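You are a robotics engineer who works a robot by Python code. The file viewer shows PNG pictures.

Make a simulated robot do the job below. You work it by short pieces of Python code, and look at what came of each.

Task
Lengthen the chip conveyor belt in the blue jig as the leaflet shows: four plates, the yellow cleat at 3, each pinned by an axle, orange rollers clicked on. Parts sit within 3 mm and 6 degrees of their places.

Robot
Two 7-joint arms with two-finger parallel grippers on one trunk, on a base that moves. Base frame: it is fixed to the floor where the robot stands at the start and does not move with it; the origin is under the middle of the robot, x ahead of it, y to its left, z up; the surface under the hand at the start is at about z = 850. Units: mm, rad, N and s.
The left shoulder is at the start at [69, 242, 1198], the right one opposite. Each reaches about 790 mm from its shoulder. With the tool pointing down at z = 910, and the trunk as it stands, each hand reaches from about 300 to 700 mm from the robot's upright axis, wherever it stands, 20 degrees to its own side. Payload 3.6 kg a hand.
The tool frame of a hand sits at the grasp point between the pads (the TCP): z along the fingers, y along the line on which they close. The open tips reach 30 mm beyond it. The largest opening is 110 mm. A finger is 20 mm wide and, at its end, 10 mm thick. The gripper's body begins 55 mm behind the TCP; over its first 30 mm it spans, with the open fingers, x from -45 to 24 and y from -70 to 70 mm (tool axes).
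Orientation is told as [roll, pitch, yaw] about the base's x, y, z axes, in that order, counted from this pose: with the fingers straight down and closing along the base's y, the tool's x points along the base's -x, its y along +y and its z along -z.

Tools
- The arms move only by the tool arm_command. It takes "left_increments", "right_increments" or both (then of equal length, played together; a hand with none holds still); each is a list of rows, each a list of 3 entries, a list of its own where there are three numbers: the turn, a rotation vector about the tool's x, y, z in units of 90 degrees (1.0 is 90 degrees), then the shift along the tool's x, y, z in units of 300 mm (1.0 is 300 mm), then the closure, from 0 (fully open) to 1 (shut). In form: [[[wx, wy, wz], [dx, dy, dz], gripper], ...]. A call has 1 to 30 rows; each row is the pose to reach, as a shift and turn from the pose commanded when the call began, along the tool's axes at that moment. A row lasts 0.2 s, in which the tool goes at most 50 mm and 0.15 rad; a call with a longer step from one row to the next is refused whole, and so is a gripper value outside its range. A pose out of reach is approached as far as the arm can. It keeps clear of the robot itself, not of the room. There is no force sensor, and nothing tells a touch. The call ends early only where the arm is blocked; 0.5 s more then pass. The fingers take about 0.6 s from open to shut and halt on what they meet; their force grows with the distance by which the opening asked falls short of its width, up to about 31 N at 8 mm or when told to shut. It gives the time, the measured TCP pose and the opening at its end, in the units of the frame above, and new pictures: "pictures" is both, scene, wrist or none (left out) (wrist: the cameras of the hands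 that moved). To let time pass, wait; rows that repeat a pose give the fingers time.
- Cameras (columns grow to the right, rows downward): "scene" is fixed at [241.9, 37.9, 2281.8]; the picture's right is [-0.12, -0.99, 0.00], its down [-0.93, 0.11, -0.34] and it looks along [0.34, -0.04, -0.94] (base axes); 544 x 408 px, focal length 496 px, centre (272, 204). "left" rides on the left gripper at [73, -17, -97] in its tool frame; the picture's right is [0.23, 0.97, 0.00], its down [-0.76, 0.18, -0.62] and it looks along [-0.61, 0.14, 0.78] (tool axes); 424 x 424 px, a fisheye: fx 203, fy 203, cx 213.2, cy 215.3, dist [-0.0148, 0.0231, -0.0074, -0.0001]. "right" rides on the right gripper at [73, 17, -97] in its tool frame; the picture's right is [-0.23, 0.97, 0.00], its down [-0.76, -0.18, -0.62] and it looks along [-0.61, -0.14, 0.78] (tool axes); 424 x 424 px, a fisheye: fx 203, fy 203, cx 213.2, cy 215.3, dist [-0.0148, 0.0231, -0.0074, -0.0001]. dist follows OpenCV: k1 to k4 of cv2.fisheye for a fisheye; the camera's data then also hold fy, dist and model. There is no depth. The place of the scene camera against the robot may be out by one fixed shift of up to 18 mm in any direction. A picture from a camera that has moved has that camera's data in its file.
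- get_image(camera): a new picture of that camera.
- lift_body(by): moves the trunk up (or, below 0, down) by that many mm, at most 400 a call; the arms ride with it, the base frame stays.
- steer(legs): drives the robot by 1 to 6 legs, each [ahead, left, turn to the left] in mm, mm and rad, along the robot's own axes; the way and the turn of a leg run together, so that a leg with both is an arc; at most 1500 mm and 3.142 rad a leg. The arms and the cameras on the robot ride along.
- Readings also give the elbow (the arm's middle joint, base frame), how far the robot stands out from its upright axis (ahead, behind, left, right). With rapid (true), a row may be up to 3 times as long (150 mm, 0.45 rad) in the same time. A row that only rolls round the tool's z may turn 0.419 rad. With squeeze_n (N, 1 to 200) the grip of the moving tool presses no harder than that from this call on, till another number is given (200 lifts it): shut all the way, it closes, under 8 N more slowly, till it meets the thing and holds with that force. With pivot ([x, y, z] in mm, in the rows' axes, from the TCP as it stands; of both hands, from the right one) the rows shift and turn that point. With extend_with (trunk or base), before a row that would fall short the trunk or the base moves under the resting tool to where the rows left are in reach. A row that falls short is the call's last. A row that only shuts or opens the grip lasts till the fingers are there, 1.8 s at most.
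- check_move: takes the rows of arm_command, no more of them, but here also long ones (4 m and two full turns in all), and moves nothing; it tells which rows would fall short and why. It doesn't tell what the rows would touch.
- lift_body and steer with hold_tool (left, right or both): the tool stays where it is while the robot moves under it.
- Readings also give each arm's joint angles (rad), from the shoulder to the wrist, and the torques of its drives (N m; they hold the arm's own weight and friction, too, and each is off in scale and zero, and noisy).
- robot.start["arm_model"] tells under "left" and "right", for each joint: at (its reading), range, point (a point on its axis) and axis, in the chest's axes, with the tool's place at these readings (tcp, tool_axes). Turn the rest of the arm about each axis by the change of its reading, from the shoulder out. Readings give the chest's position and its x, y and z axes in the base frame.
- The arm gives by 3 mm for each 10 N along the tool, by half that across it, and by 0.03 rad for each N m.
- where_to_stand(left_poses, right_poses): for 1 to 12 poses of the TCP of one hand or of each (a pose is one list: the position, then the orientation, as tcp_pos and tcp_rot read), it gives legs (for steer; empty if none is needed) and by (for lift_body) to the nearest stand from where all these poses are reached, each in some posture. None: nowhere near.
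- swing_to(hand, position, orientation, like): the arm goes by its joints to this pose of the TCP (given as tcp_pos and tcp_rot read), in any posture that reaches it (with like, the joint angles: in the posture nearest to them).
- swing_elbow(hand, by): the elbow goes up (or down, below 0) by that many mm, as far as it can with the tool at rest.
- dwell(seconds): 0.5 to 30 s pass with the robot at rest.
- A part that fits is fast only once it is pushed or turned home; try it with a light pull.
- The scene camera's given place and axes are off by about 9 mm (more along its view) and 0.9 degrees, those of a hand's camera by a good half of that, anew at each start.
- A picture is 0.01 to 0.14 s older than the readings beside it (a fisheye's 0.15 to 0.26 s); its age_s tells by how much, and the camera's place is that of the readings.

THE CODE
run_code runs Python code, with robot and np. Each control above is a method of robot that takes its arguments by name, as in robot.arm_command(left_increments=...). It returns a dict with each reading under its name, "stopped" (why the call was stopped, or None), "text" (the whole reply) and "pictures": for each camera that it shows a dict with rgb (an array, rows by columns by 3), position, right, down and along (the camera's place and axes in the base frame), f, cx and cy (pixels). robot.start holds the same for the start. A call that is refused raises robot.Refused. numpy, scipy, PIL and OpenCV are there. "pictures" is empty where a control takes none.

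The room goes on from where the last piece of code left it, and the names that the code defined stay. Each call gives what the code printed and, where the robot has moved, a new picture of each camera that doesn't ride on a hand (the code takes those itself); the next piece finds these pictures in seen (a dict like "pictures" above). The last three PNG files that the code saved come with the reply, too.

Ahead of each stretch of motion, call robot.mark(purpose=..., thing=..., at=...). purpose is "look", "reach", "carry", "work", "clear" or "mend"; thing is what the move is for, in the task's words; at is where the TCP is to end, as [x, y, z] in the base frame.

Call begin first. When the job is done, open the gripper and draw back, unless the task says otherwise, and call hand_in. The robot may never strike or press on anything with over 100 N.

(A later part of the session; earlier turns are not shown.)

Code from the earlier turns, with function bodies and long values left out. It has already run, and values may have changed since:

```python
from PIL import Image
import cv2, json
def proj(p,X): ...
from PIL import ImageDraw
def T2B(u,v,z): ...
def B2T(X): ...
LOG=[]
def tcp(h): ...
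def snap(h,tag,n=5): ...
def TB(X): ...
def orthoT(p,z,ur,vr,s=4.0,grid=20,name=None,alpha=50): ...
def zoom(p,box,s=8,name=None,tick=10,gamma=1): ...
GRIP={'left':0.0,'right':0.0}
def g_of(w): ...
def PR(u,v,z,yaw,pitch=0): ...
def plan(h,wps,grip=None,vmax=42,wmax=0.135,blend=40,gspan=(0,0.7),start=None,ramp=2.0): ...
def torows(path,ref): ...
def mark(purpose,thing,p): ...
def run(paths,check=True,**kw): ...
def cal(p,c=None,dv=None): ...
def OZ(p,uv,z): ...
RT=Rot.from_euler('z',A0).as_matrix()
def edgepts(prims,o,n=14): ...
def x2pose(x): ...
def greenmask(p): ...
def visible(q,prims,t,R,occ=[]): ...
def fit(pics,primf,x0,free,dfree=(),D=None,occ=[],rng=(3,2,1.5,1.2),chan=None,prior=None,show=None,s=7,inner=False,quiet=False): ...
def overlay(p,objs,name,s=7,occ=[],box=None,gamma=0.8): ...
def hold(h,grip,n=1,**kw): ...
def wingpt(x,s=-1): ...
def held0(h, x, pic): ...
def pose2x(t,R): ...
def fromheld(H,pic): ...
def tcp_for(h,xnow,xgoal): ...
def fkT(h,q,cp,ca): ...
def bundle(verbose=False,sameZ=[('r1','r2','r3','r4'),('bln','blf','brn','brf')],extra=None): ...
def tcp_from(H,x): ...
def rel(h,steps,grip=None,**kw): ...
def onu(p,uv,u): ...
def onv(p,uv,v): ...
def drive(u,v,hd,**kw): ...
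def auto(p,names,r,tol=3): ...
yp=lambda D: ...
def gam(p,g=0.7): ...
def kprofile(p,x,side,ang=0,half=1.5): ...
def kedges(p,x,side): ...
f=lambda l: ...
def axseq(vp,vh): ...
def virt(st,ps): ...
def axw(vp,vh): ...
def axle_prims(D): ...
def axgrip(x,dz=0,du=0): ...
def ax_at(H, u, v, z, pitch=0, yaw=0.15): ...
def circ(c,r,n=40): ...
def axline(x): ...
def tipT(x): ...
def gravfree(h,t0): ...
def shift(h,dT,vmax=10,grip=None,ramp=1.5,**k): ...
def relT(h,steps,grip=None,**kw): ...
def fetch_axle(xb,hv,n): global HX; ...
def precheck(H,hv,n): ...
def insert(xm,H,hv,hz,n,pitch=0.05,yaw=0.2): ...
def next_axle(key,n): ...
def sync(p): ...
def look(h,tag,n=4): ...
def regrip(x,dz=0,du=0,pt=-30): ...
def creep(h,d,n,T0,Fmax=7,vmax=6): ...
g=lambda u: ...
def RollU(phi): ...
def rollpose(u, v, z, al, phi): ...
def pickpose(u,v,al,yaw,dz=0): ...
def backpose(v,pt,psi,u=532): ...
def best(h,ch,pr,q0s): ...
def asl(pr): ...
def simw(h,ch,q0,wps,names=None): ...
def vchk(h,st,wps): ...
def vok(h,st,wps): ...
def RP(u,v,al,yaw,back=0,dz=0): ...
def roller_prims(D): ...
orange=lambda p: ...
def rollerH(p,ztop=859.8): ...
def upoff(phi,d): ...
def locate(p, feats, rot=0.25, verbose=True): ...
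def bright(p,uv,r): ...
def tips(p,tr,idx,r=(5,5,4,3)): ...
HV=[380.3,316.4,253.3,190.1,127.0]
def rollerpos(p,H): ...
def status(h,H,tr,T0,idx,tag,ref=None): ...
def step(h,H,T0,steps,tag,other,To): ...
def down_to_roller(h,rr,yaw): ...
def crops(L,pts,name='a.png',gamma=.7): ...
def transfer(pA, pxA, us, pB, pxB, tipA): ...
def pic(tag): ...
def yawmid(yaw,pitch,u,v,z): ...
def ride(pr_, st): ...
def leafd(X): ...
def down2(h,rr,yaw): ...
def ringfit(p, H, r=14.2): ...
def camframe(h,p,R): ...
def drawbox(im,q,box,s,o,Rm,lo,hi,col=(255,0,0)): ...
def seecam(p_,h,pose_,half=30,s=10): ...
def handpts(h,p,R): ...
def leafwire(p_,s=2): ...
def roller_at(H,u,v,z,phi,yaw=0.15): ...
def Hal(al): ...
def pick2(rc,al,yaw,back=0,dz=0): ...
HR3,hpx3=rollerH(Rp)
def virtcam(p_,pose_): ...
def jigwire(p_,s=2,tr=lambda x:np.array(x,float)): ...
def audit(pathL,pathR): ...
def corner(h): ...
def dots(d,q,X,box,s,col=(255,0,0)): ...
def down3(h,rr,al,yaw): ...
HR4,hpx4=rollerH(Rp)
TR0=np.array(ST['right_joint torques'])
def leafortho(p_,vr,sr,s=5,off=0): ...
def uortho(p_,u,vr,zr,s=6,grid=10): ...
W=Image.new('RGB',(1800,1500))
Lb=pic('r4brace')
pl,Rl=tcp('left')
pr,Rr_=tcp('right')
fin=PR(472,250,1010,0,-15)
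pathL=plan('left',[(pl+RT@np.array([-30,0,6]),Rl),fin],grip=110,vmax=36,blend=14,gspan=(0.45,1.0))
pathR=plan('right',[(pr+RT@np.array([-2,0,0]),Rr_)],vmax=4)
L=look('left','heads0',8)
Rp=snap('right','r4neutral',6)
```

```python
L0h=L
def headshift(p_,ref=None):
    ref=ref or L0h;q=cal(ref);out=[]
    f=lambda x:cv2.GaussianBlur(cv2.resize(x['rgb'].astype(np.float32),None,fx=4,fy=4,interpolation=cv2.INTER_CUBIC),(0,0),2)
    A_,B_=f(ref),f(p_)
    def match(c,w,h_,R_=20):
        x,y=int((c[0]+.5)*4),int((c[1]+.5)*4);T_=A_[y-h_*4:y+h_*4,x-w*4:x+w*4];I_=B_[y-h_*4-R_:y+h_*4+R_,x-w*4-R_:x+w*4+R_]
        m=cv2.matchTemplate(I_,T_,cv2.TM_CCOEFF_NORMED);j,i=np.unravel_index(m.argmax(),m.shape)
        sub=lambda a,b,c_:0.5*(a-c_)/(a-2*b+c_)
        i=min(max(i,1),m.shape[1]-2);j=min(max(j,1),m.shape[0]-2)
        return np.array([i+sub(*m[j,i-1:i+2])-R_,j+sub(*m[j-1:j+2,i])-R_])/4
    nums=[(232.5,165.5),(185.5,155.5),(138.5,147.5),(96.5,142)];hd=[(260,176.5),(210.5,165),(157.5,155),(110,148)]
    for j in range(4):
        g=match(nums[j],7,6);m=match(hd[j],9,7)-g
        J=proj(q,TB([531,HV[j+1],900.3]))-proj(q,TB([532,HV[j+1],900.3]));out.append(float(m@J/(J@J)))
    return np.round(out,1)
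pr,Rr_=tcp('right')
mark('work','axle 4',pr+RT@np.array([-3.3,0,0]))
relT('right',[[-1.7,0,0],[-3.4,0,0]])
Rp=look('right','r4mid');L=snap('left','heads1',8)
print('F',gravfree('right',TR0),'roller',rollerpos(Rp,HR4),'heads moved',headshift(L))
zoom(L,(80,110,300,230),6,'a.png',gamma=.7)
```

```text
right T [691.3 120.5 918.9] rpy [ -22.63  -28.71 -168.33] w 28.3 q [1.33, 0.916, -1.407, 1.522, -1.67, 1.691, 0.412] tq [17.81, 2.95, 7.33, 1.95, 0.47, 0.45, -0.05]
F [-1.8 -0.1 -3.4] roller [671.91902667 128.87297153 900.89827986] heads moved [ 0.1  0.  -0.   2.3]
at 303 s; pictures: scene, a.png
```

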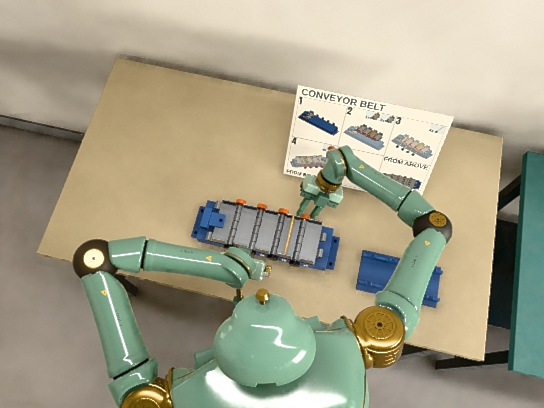

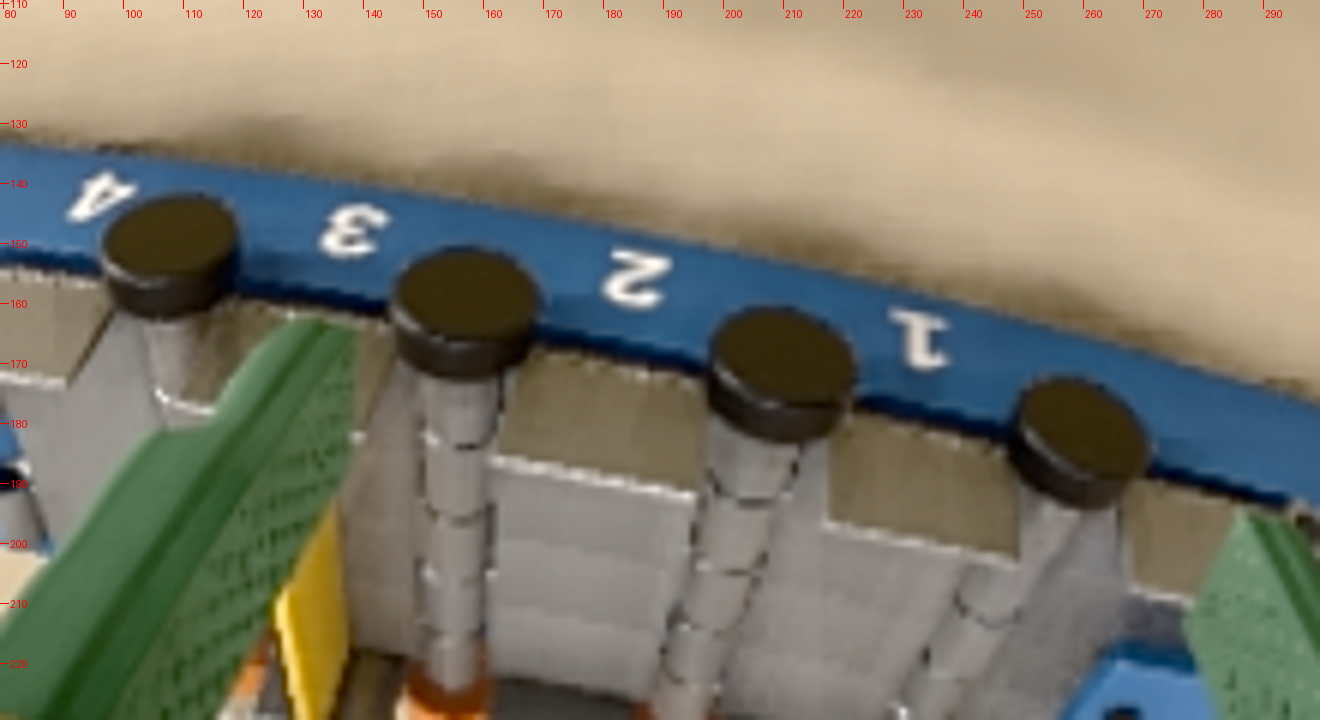

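```python
pr,Rr_=tcp('right')
mark('clear','orange roller 4',pr+RT@np.array([19,-8,24]))
hold('right',40)
pr,Rr_=tcp('right');print(corner('right'))
def cpose(u,v,z): return T2B(u,v,z)-Rr_@np.array([-9.6,0,30.]),Rr_
p1=plan('right',[(pr+RT@np.array([19,-8,24]),Rr_),cpose(689,180,908),cpose(688,192.7,901.5)],grip=0,vmax=26,blend=8,gspan=(0.35,0.8))
p2=plan('right',[cpose(676.6,192.7,901.5)],vmax=5,start=cpose(688,192.7,901.5),ramp=1.0)
pathR=p1+[(a,b,g_of(0)) for a,b,g in p2]
for a,b,g in pathR: print(np.round(B2T(a+b@np.array([-9.6,0,30])),1),round(g,2),'leaf',leafd(handpts('right',a,b)).round())
print(robot.check_move(right_increments=torows(pathR,tcp('right')))['text'])
```

```text
right T [692.7 120.5 918.5] rpy [ -22.92  -28.88 -168.27] w 36.2 q [1.328, 0.918, -1.407, 1.522, -1.669, 1.689, 0.408] tq [18.79, 1.4, 8.42, 1.85, 1.04, 0.2, 0.0]
[669.0437884  127.52984507 898.9401189 ]
[672.9 125.9 903.8] 0.64 leaf 36.0
[684.6 121.2 918.6] 0.64 leaf 34.0
[688.4 143.6 917. ] 0.76 leaf 30.0
[688.8 168.7 910.8] 0.89 leaf 26.0
[688.5 187.  904.4] 1.0 leaf 23.0
[688.  192.7 901.5] 1.0 leaf 22.0
[686.1 192.7 901.5] 1.0 leaf 24.0
[682.3 192.7 901.5] 1.0 leaf 27.0
[678.5 192.7 901.5] 1.0 leaf 30.0
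[676.6 192.7 901.5] 1.0 leaf 32.0
every row is in reach
at 304 s; pictures: scene
```

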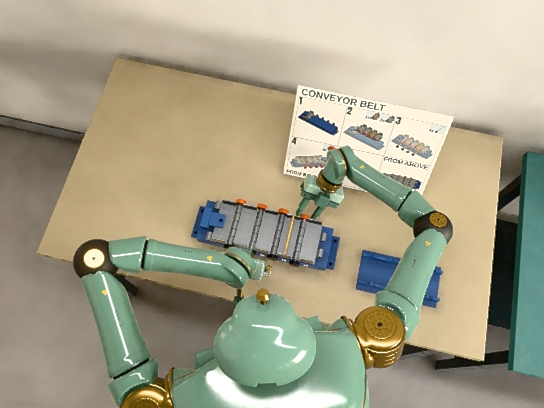

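```python
p1=plan('right',[(pr+RT@np.array([21,-9,26]),Rr_),cpose(689.5,180,908),cpose(688,192.7,901.5)],grip=0,vmax=26,blend=8,gspan=(0.35,0.8))
pathR=p1+[(a,b,g_of(0)) for a,b,g in p2]
mark('work','axle 3',pathR[-1][0])
run({'right':pathR})
Rp=look('right','push3');L=snap('left','heads2',8)
print('corner',corner('right'),'heads moved',headshift(L))
zoom(L,(80,110,300,230),6,'a.png',gamma=.7)
zoom(Rp,(100,130,330,270),5,'b.png',gamma=.8)
```

```text
t 306.7 rows 11 chest [245.0, 38.2, 1197.7]
right T [699.1 186.3 922.5] rpy [ -22.57  -28.65 -168.33] w 0.0 q [1.372, 0.716, -1.41, 1.347, -1.695, 1.709, 0.438] tq [20.72, 0.89, 7.77, 3.53, 1.12, 1.05, -0.03]
corner [676.95091464 194.50390752 902.87061485] heads moved [-0.   0.2  5.6  2.5]
at 307 s; pictures: scene, a.png, b.png
```

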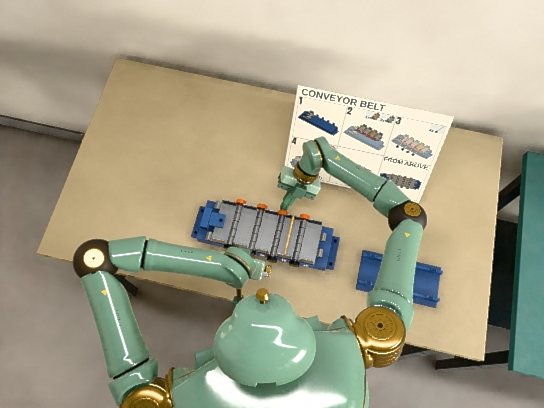

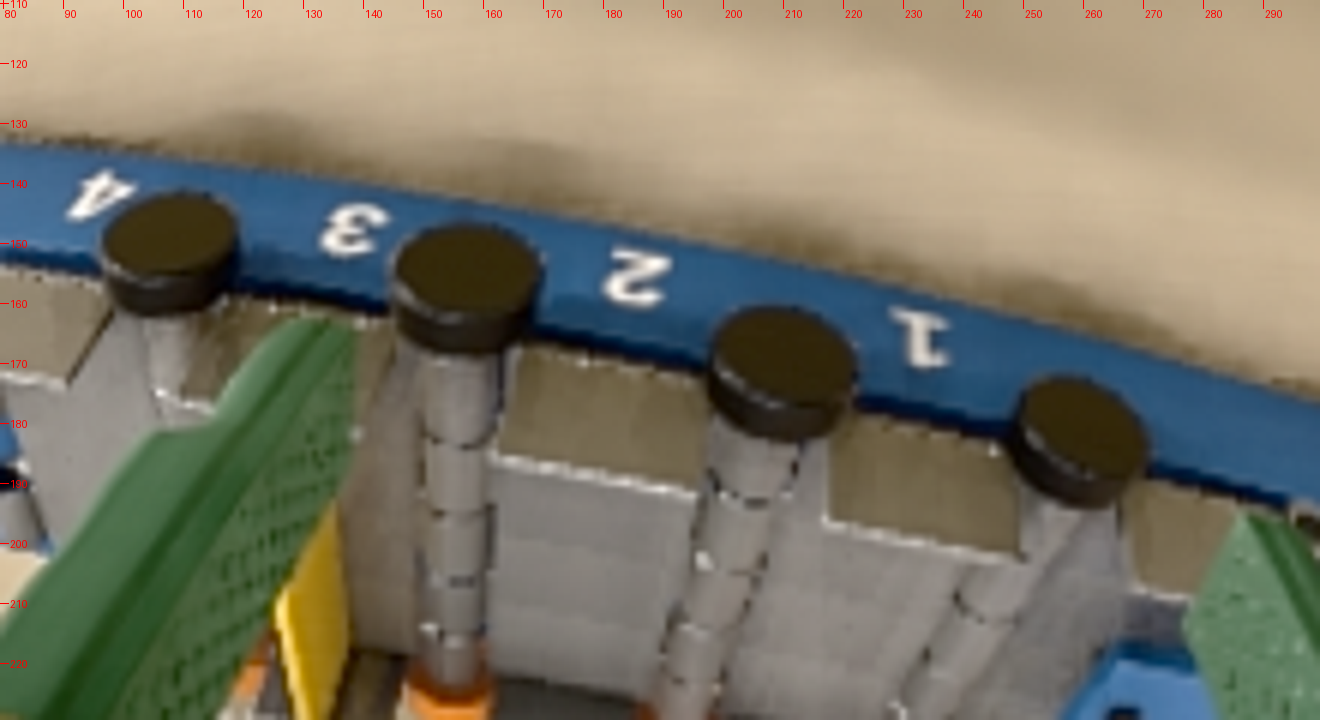

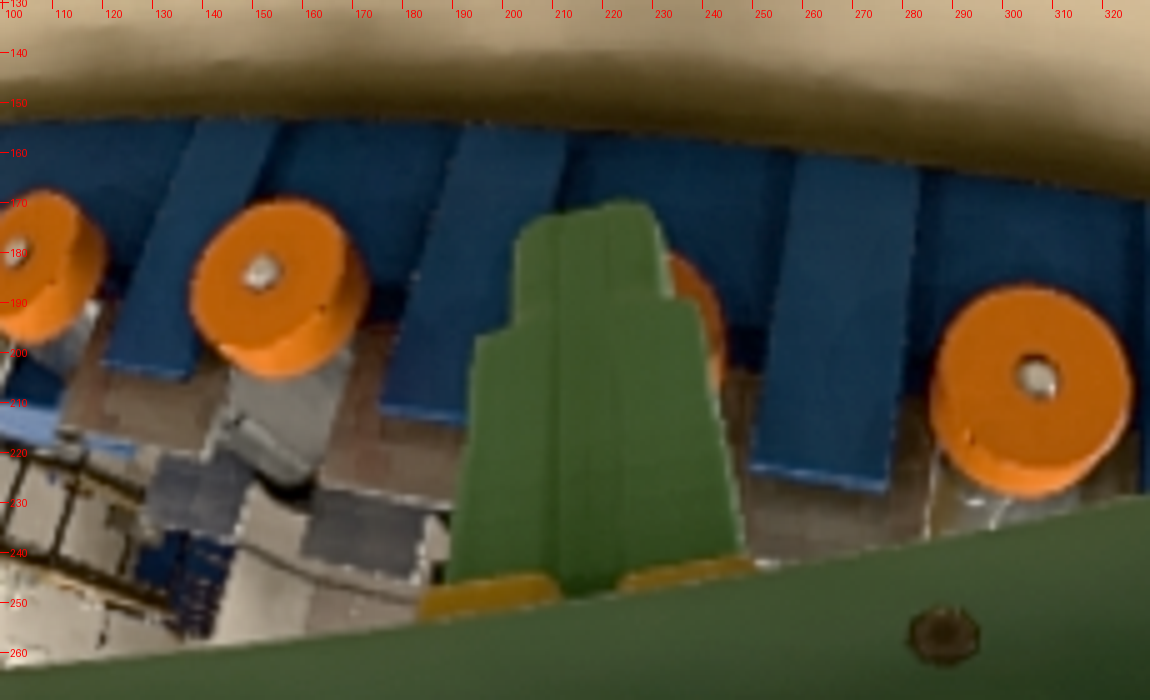

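```python
crops(Rp,[(102.8,179.8),(151.6,183.8),(307,205)])
fe=[([681,HV[1],900.1],np.array([102.8,179.8])),([681,HV[2],900.1],np.array([151.6,183.8])),([678.2,HV[4],900.1],np.array([307,205]))]
tr7,z=locate(Rp,fe)
print([np.round(tr7([681+z[6],HV[j],900.1]),1) for j in (1,2,3)],'grip centre',rollerpos(Rp,HR3),'corner',corner('right'))
```

```text
shift [-0.68  2.47  2.32 -0.03 -0.    0.13 -0.36] sd [0.93 0.28 0.24 0.17 0.25 0.22 1.06] res [-0.3 -0.1  0.3  0.1 -0.1 -0. ]
[array([679.8, 318.9, 902.4]), array([680. , 255.8, 902.4]), array([680.1, 192.6, 902.4])] grip centre [680.69425572 193.87129245 905.00837651] corner [676.95091464 194.50390752 902.87061485]
at 307 s; pictures: a.png
```

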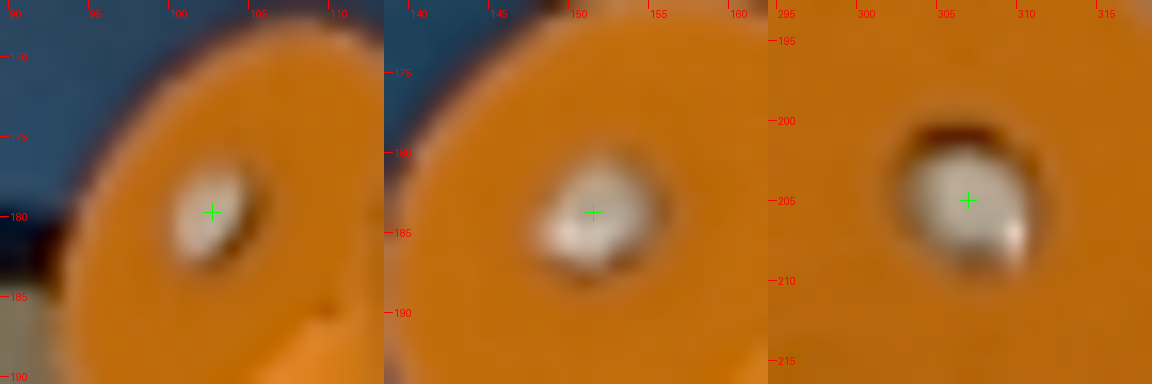

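```python
pr,Rr_=tcp('right')
mark('mend','axle 3',pr+RT@np.array([-2.3,-1.9,-0.5]))
st_=[([3,-1,0],0),([4,-1.9,-.5],36),([4,-1.9,-.5],36),([3,-1.9,-.5],36),([-1,-1.9,-.5],36),([-4.6,-1.9,-.5],36)]
run({'right':[(pr+RT@np.array(a,float),Rr_,g_of(w_)) for a,w_ in st_]})
Rp=look('right','pinch3');L=snap('left','heads3',8)
print('corner',corner('right'),'heads moved',headshift(L))
zoom(Rp,(150,140,290,250),7,'b.png',gamma=.8)
```

```text
t 308.6 rows 6 chest [244.5, 38.4, 1197.7]
right T [693.2 185.5 921.2] rpy [ -22.46  -28.42 -168.44] w 36.1 q [1.363, 0.731, -1.405, 1.388, -1.698, 1.693, 0.468] tq [20.82, 2.37, 8.46, 1.41, 0.53, 0.34, -0.03]
corner [670.86370055 193.30010114 902.31689494] heads moved [-0.   0.1  5.5  2.6]
at 309 s; pictures: scene, b.png
```

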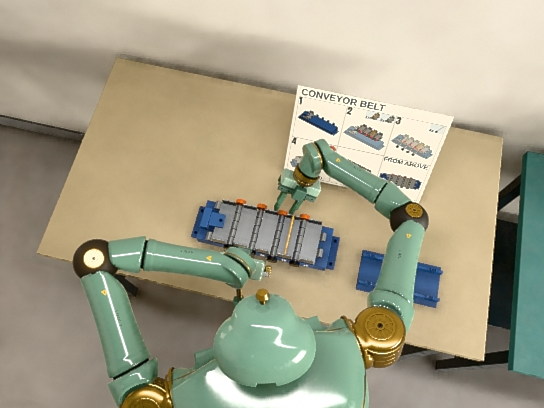

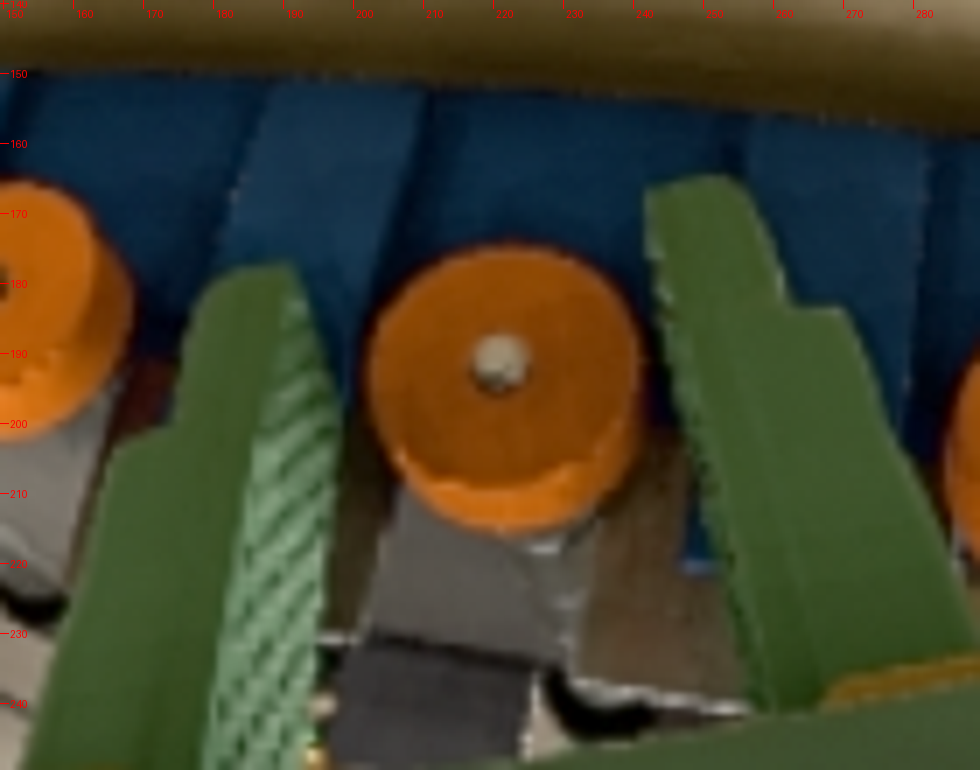

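```python
hold('right',25,n=2)
relT('right',[[1.5,0,0],[2.9,0,0]])
Rp=look('right','pinch3b');L=snap('left','heads4',8)
print('corner',corner('right'),'heads moved',headshift(L))
zoom(Rp,(150,140,290,250),7,'b.png',gamma=.8)
```

```text
right T [693.3 185.2 921. ] rpy [ -22.57  -28.53 -168.44] w 28.5 q [1.363, 0.733, -1.405, 1.386, -1.696, 1.693, 0.466] tq [19.42, 1.94, 7.56, 1.68, 0.51, 0.44, -0.04]
right T [698.  185.5 921.4] rpy [ -22.63  -28.59 -168.5 ] w 28.5 q [1.367, 0.728, -1.407, 1.37, -1.695, 1.702, 0.454] tq [22.12, 2.07, 8.06, 1.96, 0.4, 0.19, 0.05]
corner [674.40770473 193.64300168 902.70458468] heads moved [0.  0.2 2.8 2.6]
at 311 s; pictures: scene, b.png
```

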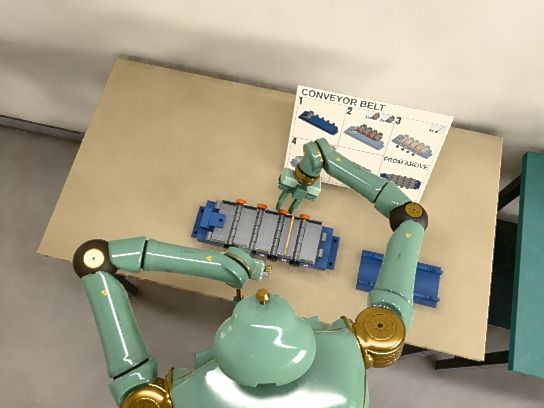

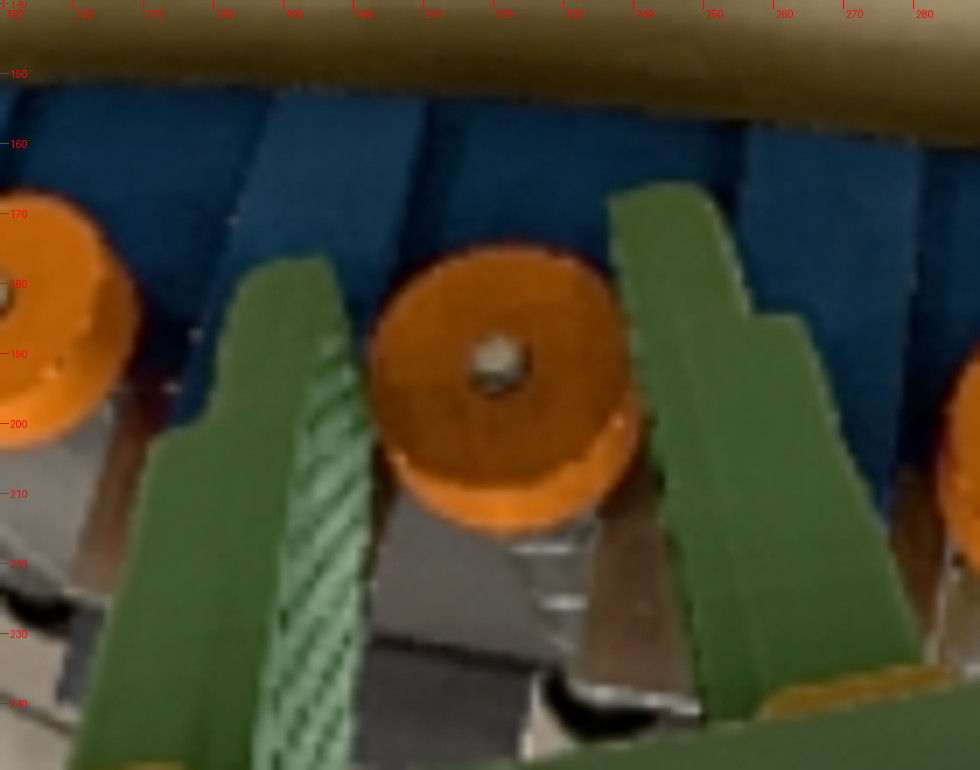

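```python
hold('right',36,n=2)
pr,Rr_=tcp('right')
def nudge_path(v,u_end,first):
    p1=plan('right',first+[cpose(691,v-14,904),cpose(690,v,902)],grip=0,vmax=26,blend=6,gspan=(0.35,0.8))
    p2=plan('right',[cpose(u_end,v,902)],vmax=5,start=cpose(690,v,902),ramp=1.0)
    return p1+[(a,b,g_of(0)) for a,b,g in p2]
pathR=nudge_path(255.8,680.0,[(pr+RT@np.array([17,-3,9]),Rr_)])
for a,b,g in pathR: print(np.round(B2T(a+b@np.array([-9.6,0,30])),1),round(g,2),'leaf',leafd(handpts('right',a,b)).round())
mark('work','axle 2',pathR[-1][0])
run({'right':pathR})
Rp=look('right','push2');L=snap('left','heads5',8)
print('corner',corner('right'),'heads moved',headshift(L))
zoom(L,(80,110,300,230),6,'a.png',gamma=.7)
```

```text
right T [697.6 185.3 921. ] rpy [ -22.57  -28.59 -168.44] w 36.5 q [1.365, 0.73, -1.407, 1.372, -1.695, 1.7, 0.456] tq [21.32, 1.85, 7.98, 1.84, 0.48, 0.34, -0.08]
[678.6 191.5 903.7] 0.67 leaf 32.0
[690.9 193.5 909.7] 0.67 leaf 25.0
[691.  214.3 907.3] 0.78 leaf 24.0
[691.  235.1 904.8] 0.9 leaf 22.0
[690.4 250.6 902.7] 1.0 leaf 22.0
[690.  255.8 902. ] 1.0 leaf 22.0
[688.3 255.8 902. ] 1.0 leaf 23.0
[685.  255.8 902. ] 1.0 leaf 26.0
[681.7 255.8 902. ] 1.0 leaf 29.0
[680.  255.8 902. ] 1.0 leaf 30.0
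t 314.3 rows 10 chest [244.7, 38.5, 1197.7]
right T [702.1 246.5 922.5] rpy [ -22.52  -28.3  -168.5 ] w 0.1 q [1.407, 0.525, -1.421, 1.152, -1.705, 1.714, 0.438] tq [22.61, 1.08, 7.53, 2.27, 0.56, 0.3, 0.02]
corner [679.2896087  255.63878755 903.08382112] heads moved [0.  3.3 2.7 2.8]
at 315 s; pictures: scene, a.png
```

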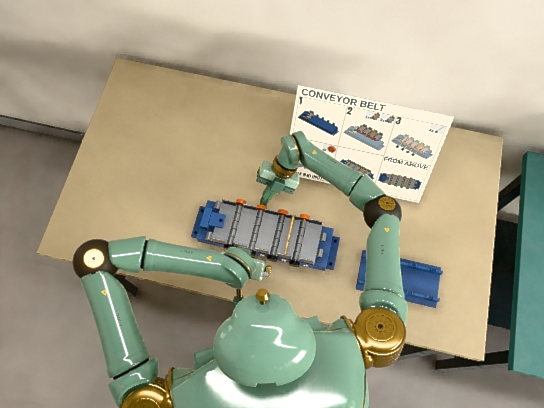

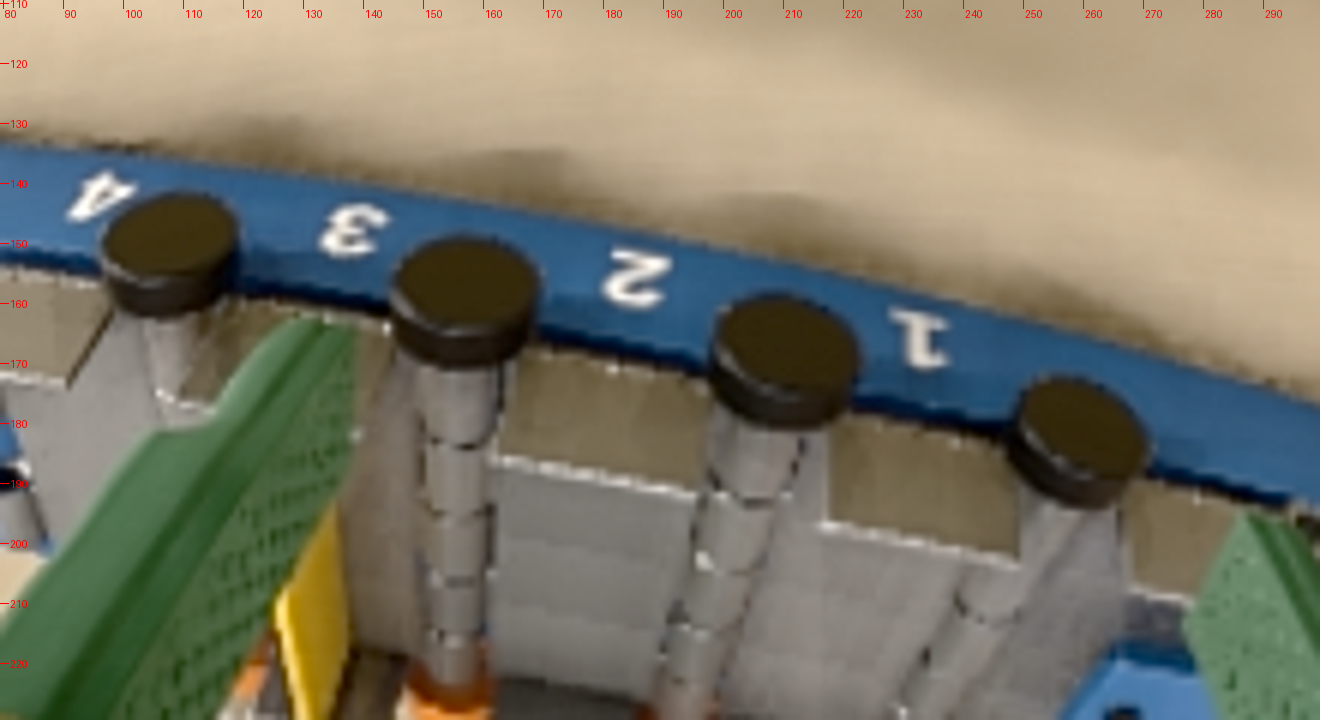

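```python
pr,Rr_=tcp('right');c=corner('right')
pathR=nudge_path(c[1]+63.1,c[0]+0.2,[(pr+RT@np.array([11,2,1]),Rr_)])
pathR=[(a,b,g_of(0)) for a,b,g in pathR]
for a,b,g in pathR: print(np.round(B2T(a+b@np.array([-9.6,0,30])),1),round(g,2),'leaf',leafd(handpts('right',a,b)).round())
mark('work','axle 1',pathR[-1][0])
run({'right':pathR})
Rp=look('right','push1');L=snap('left','heads6',8)
print('corner',corner('right'),'heads moved',headshift(L))
zoom(L,(80,110,300,230),6,'a.png',gamma=.7)
```

```text
[685.1 256.7 903.6] 1.0 leaf 27.0
[690.5 271.7 904.1] 1.0 leaf 24.0
[690.9 295.3 904. ] 1.0 leaf 29.0
[690.4 312.9 902.8] 1.0 leaf 41.0
[690.  318.7 902. ] 1.0 leaf 46.0
[688.2 318.7 902. ] 1.0 leaf 46.0
[684.7 318.7 902. ] 1.0 leaf 48.0
[681.2 318.7 902. ] 1.0 leaf 50.0
[679.5 318.7 902. ] 1.0 leaf 51.0
t 317.2 rows 9 chest [244.7, 38.5, 1197.7]
right T [701.7 311.7 920.3] rpy [ -22.52  -28.53 -168.44] w 0.1 q [1.443, 0.288, -1.443, 0.85, -1.702, 1.742, 0.367] tq [24.62, 0.55, 6.39, 2.0, 0.59, 0.4, -0.03]
corner [679.55387174 319.51709191 901.7159511 ] heads moved [3.  3.2 2.7 2.7]
at 318 s; pictures: scene, a.png
```

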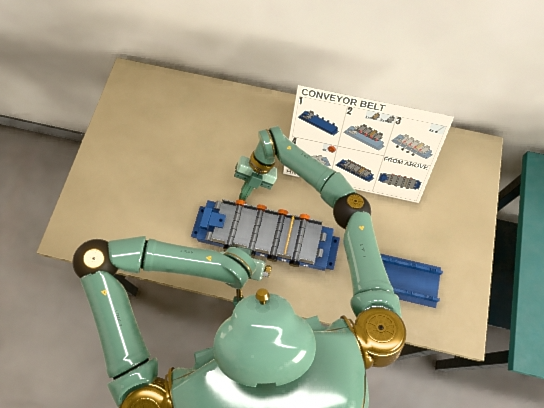

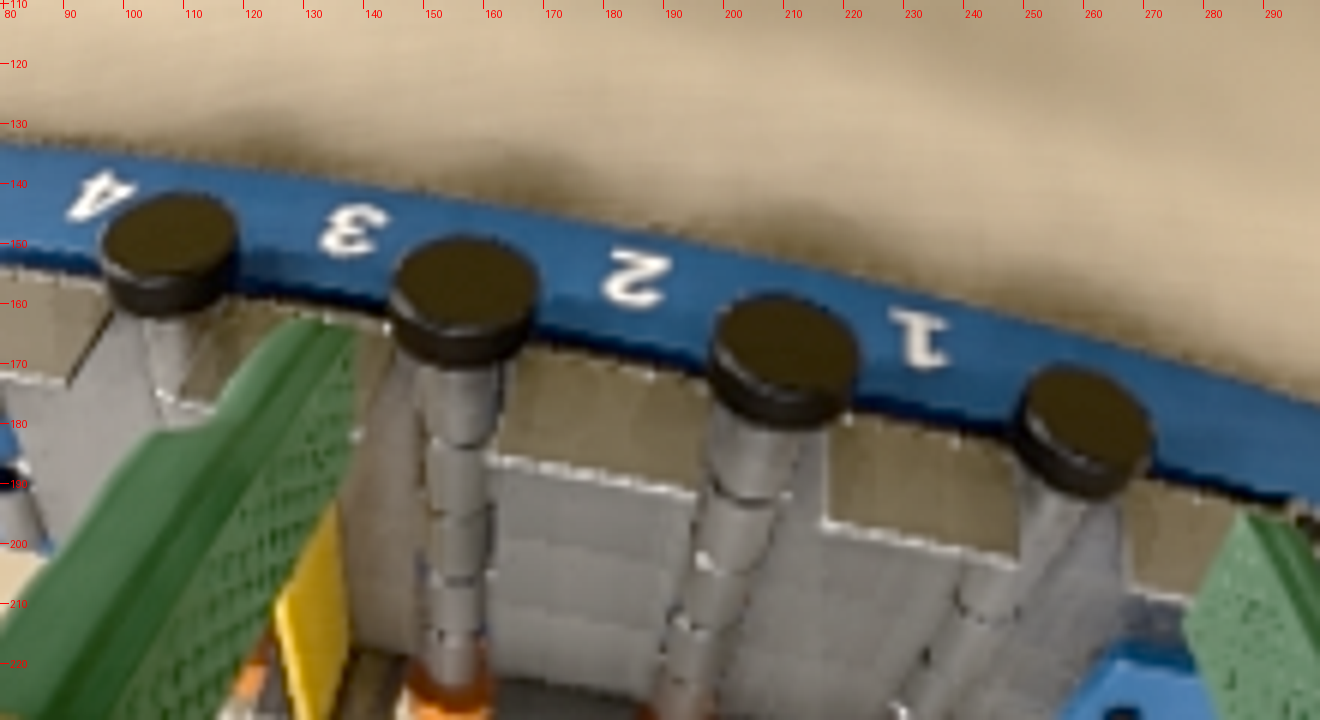

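```python
pr,Rr_=tcp('right');pl,Rl=tcp('left')
fin=PR(597,90,1050,203,0)
pathR=plan('right',[(pr+RT@np.array([14,-6,22]),Rr_),(pr+RT@np.array([8,-30,85]),Rr_),fin],grip=110,vmax=42,blend=16,gspan=(0.35,0.9))
audit([(pl,Rl,GRIP['left'])],pathR)
```

```text
0 [ 476.  250. 1009.] [708. 310. 930.] leafR 49 hands 203 lowL 978 lowR 889
1 [ 476.  250. 1009.] [716. 301. 957.] leafR 49 hands 204 lowL 978 lowR 916
2 [ 476.  250. 1009.] [712. 287. 994.] leafR 63 hands 197 lowL 978 lowR 953
3 [ 476.  250. 1009.] [ 697.  258. 1012.] leafR 92 hands 176 lowL 978 lowR 972
4 [ 476.  250. 1009.] [ 677.  225. 1020.] leafR 123 hands 153 lowL 978 lowR 980
5 [ 476.  250. 1009.] [ 657.  191. 1027.] leafR 157 hands 128 lowL 978 lowR 990
6 [ 476.  250. 1009.] [ 637.  157. 1035.] leafR 191 hands 90 lowL 978 lowR 999
7 [ 476.  250. 1009.] [ 617.  124. 1042.] leafR 226 hands 60 lowL 978 lowR 1009
8 [ 476.  250. 1009.] [ 602.   98. 1048.] leafR 253 hands 51 lowL 978 lowR 1017
9 [ 476.  250. 1009.] [ 597.   90. 1050.] leafR 259 hands 53 lowL 978 lowR 1020
every row is in reach
at 318 s; pictures: scene
```

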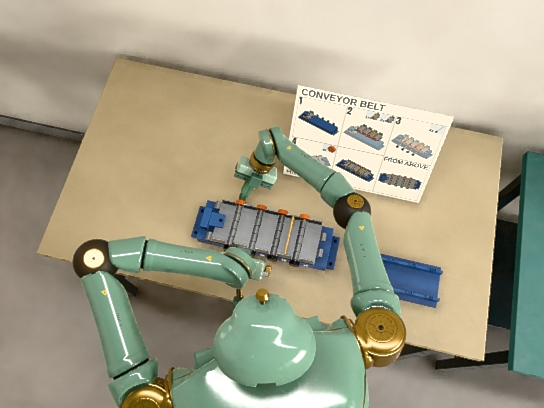

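```python
pathL=plan('left',[PR(425,345,1030,8,-8)],vmax=25)
mark('clear','conveyor belt',fin[0])
run({'left':pathL,'right':pathR})
Rp=look('right','final',8);L=snap('left','final',8);S=snap('scene','final',8)
print(B2T(cal(Rp)['position']))
orthoT(cal(Rp),900.3,(510,700),(20,430),4,0 or 50,'a.png')
W=Image.new('RGB',(1696,848));W.paste(Image.fromarray(L['rgb']).resize((848,848),Image.BICUBIC),(0,0));W.paste(Image.fromarray(Rp['rgb']).resize((848,848),Image.BICUBIC),(848,0));W.save('b.png')
```

```text
t 320.0 rows 10 chest [244.5, 38.6, 1197.7]
left T [ 422.8  347.  1030.5] rpy [ 0.06 -8.25  7.98] w 109.7 q [2.004, 0.565, -1.77, 2.353, 2.054, -1.606, 1.873] tq [11.87, -0.55, 5.25, -1.52, -0.01, -0.11, 0.02]
right T [ 597.4   87.9 1049.3] rpy [   0.      0.23 -157.03] w 109.8 q [1.847, 1.004, -1.56, 2.304, -2.082, 1.972, 0.78] tq [15.25, -1.28, 6.87, -1.11, 0.03, 0.11, -0.11]
[ 669.14503056  106.49691058 1150.71993856]
at 321 s; pictures: scene, a.png, b.png
```

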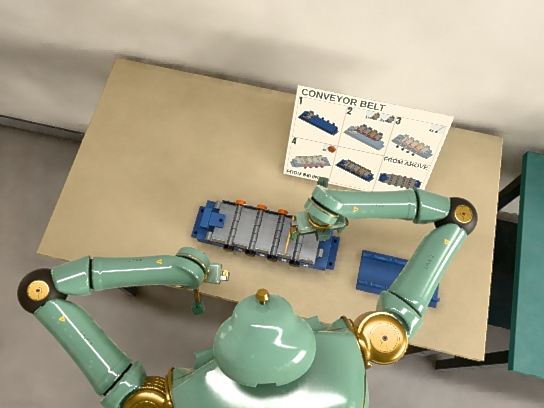

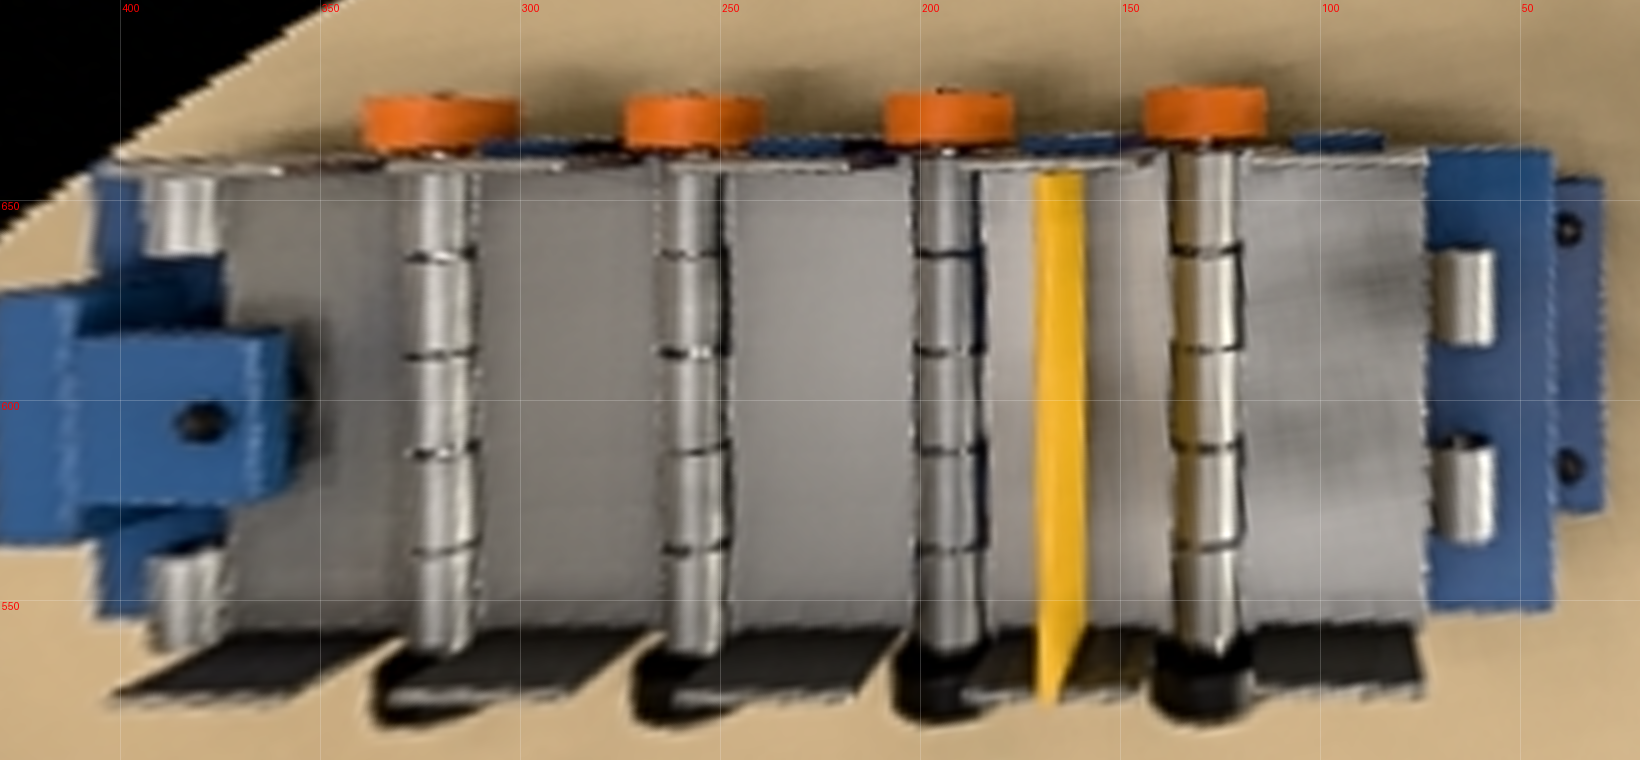

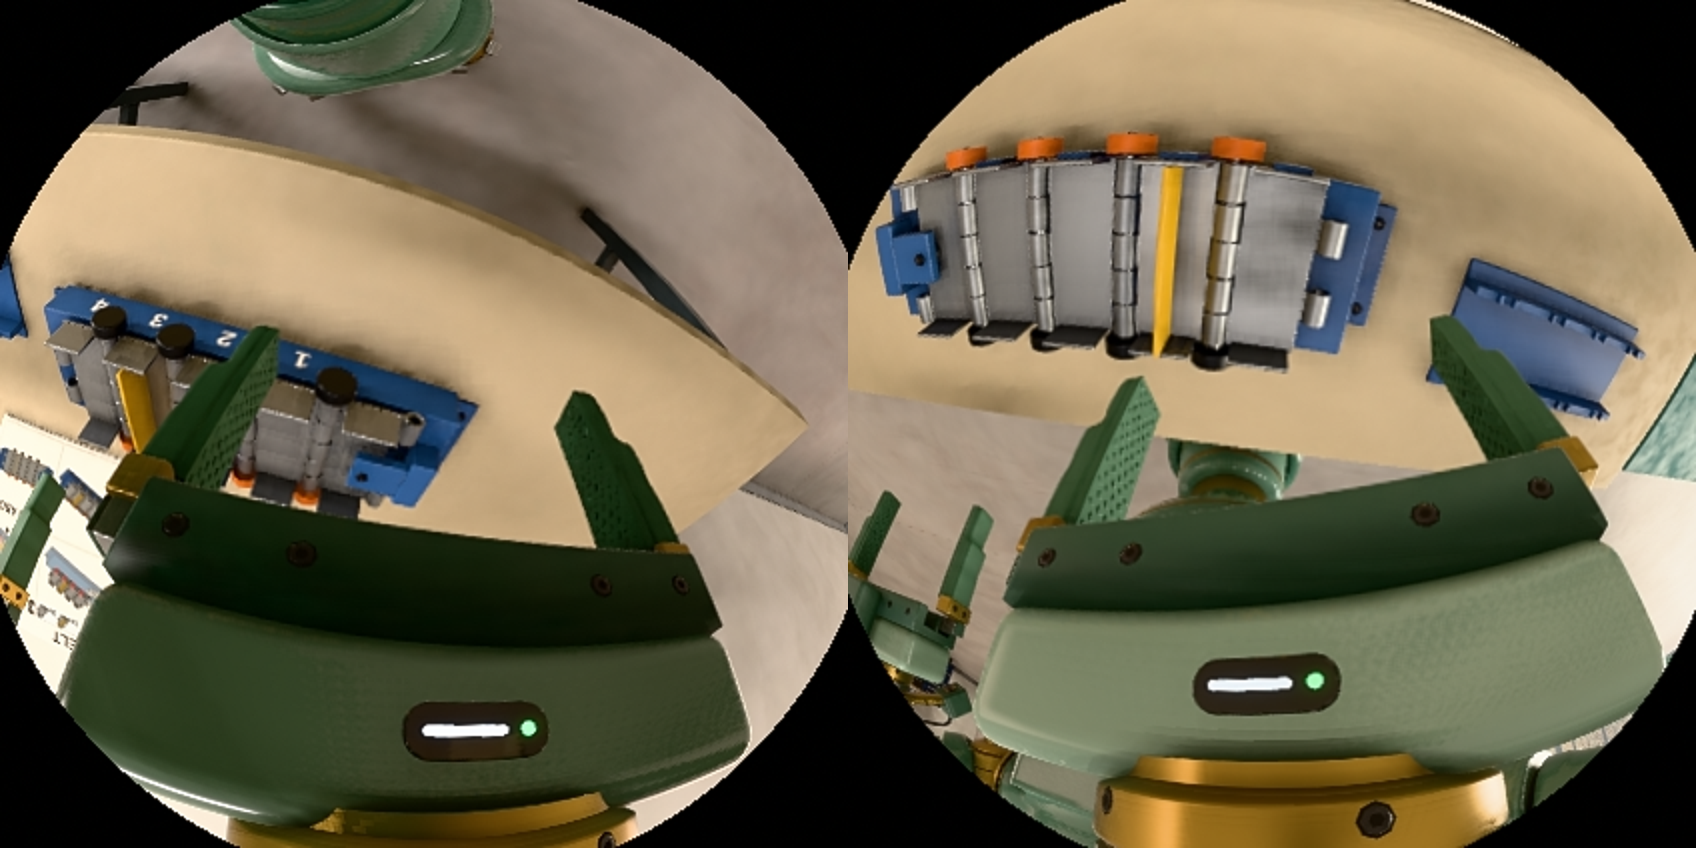

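```python
W=Image.new('RGB',(384*4,384*2))
for i,(t,c) in enumerate([('r4in2',(219,190)),('r4pull',(219,190)),('r4neutral',(219,190)),('r4mid',(219,190)),('push3',None),('pinch3',None),('pinch3b',None),('push2',None)]):
    p_=pic(t)
    if c is None: c=proj(cal(p_),TB([677.5,129.5,902.3]))
    x,y=int(c[0]),int(c[1]);im=zoom(p_,(x-12,y-12,x+12,y+12),16,tick=5,gamma=.7);ImageDraw.Draw(im).text((150,360),t,fill=(255,255,255));W.paste(im,(384*(i%4),384*(i//4)))
W.save('a.png')
zoom(Rp,(40,55,220,100),9,'b.png',gamma=.8)
```

```text
at 321 s; pictures: a.png, b.png
```

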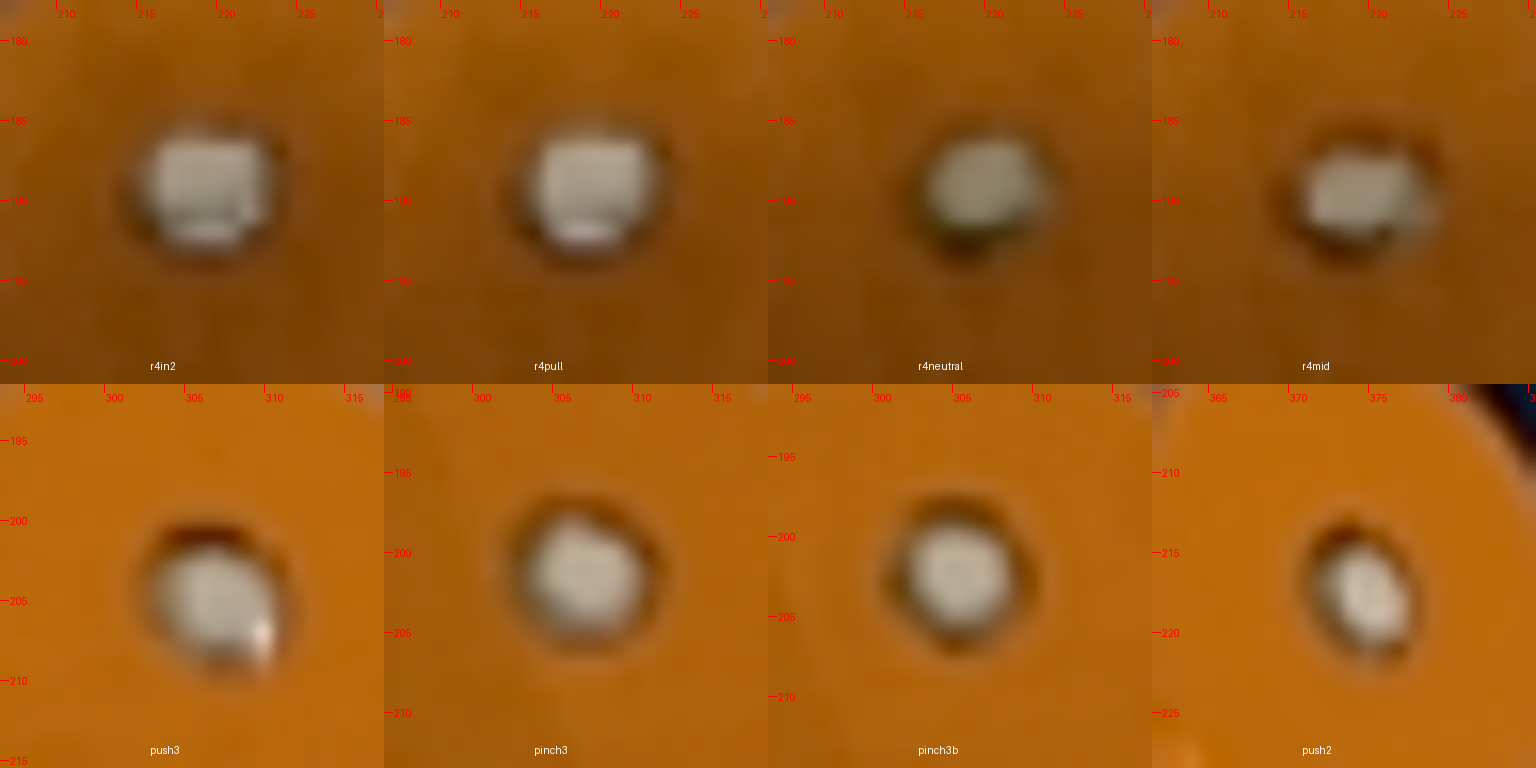

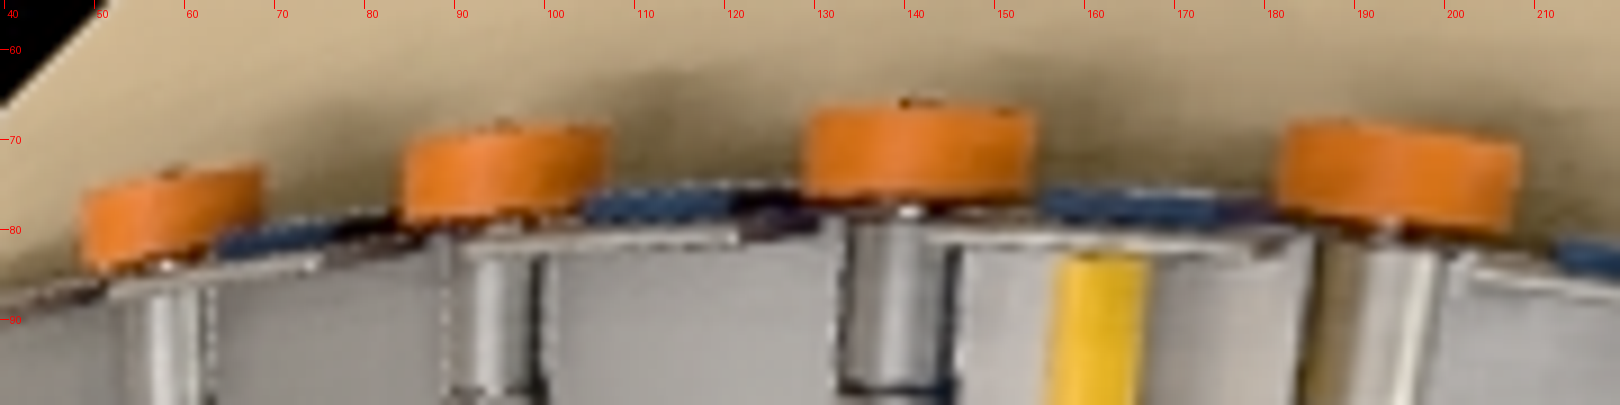

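```python
b4=backpose(HV[4]+1,-13,-28,512)
p1=plan('left',[(b4[0]+RT@np.array([-22,25,22]),b4[1]),b4],grip=0,vmax=42,blend=20,ramp=1.5,gspan=(0,0.6))
p2=plan('left',[backpose(HV[4]+1,-13,-28,539)],vmax=6,start=b4,ramp=1.0)
pathL=p1+[(a,b,g_of(0)) for a,b,g in p2]
H4=(np.array([-7.3,-0.1,26.8]),HR4[1]*[1,0,1])
g4=roller_at(H4,675.5,129.5,901.5,20)
pa=plan('right',[(g4[0]+RT@np.array([18,-16,70]),g4[1]),(g4[0]+RT@np.array([14,-8,22]),g4[1])],grip=40,vmax=36,blend=16,gspan=(0,0.6))
pb=plan('right',[g4],vmax=10,start=(pa[-1][0],pa[-1][1]),ramp=1.0)
pathR=pa+[(a,b,g_of(40)) for a,b,g in pb]
pr,Rr_=tcp('right')
n=len(pathL)+1-len(pathR)
pathR=[(pr,Rr_,GRIP['right'])]*max(n,0)+pathR
audit(pathL,pathR)
```

```text
0 [ 426.  336. 1026.] [ 597.   90. 1050.] leafR 259 hands 144 lowL 994 lowR 1020
1 [ 435.  304. 1011.] [ 597.   90. 1050.] leafR 259 hands 123 lowL 976 lowR 1020
2 [444. 271. 996.] [ 602.   90. 1047.] leafR 253 hands 102 lowL 958 lowR 1016
3 [453. 239. 980.] [ 617.   93. 1039.] leafR 224 hands 94 lowL 941 lowR 1006
4 [462. 207. 965.] [ 638.   96. 1029.] leafR 187 hands 104 lowL 924 lowR 993
5 [472. 175. 950.] [ 658.   99. 1018.] leafR 150 hands 125 lowL 907 lowR 980
6 [489. 148. 931.] [ 679.  102. 1007.] leafR 115 hands 137 lowL 888 lowR 968
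7 [496. 141. 924.] [699. 105. 997.] leafR 80 hands 153 lowL 881 lowR 957
8 [499. 141. 924.] [712. 109. 974.] leafR 50 hands 170 lowL 881 lowR 933
9 [504. 141. 924.] [710. 114. 950.] leafR 39 hands 166 lowL 881 lowR 909
10 [509. 141. 924.] [709. 115. 942.] leafR 35 hands 160 lowL 881 lowR 901
11 [515. 141. 924.] [707. 116. 938.] leafR 35 hands 152 lowL 881 lowR 898
12 [520. 141. 924.] [702. 119. 931.] leafR 36 hands 143 lowL 881 lowR 890
13 [523. 141. 924.] [698. 122. 923.] leafR 36 hands 137 lowL 881 lowR 883
14 [523. 141. 924.] [695. 123. 920.] leafR 36 hands 135 lowL 881 lowR 879
every row is in reach
at 321 s; pictures: scene
```

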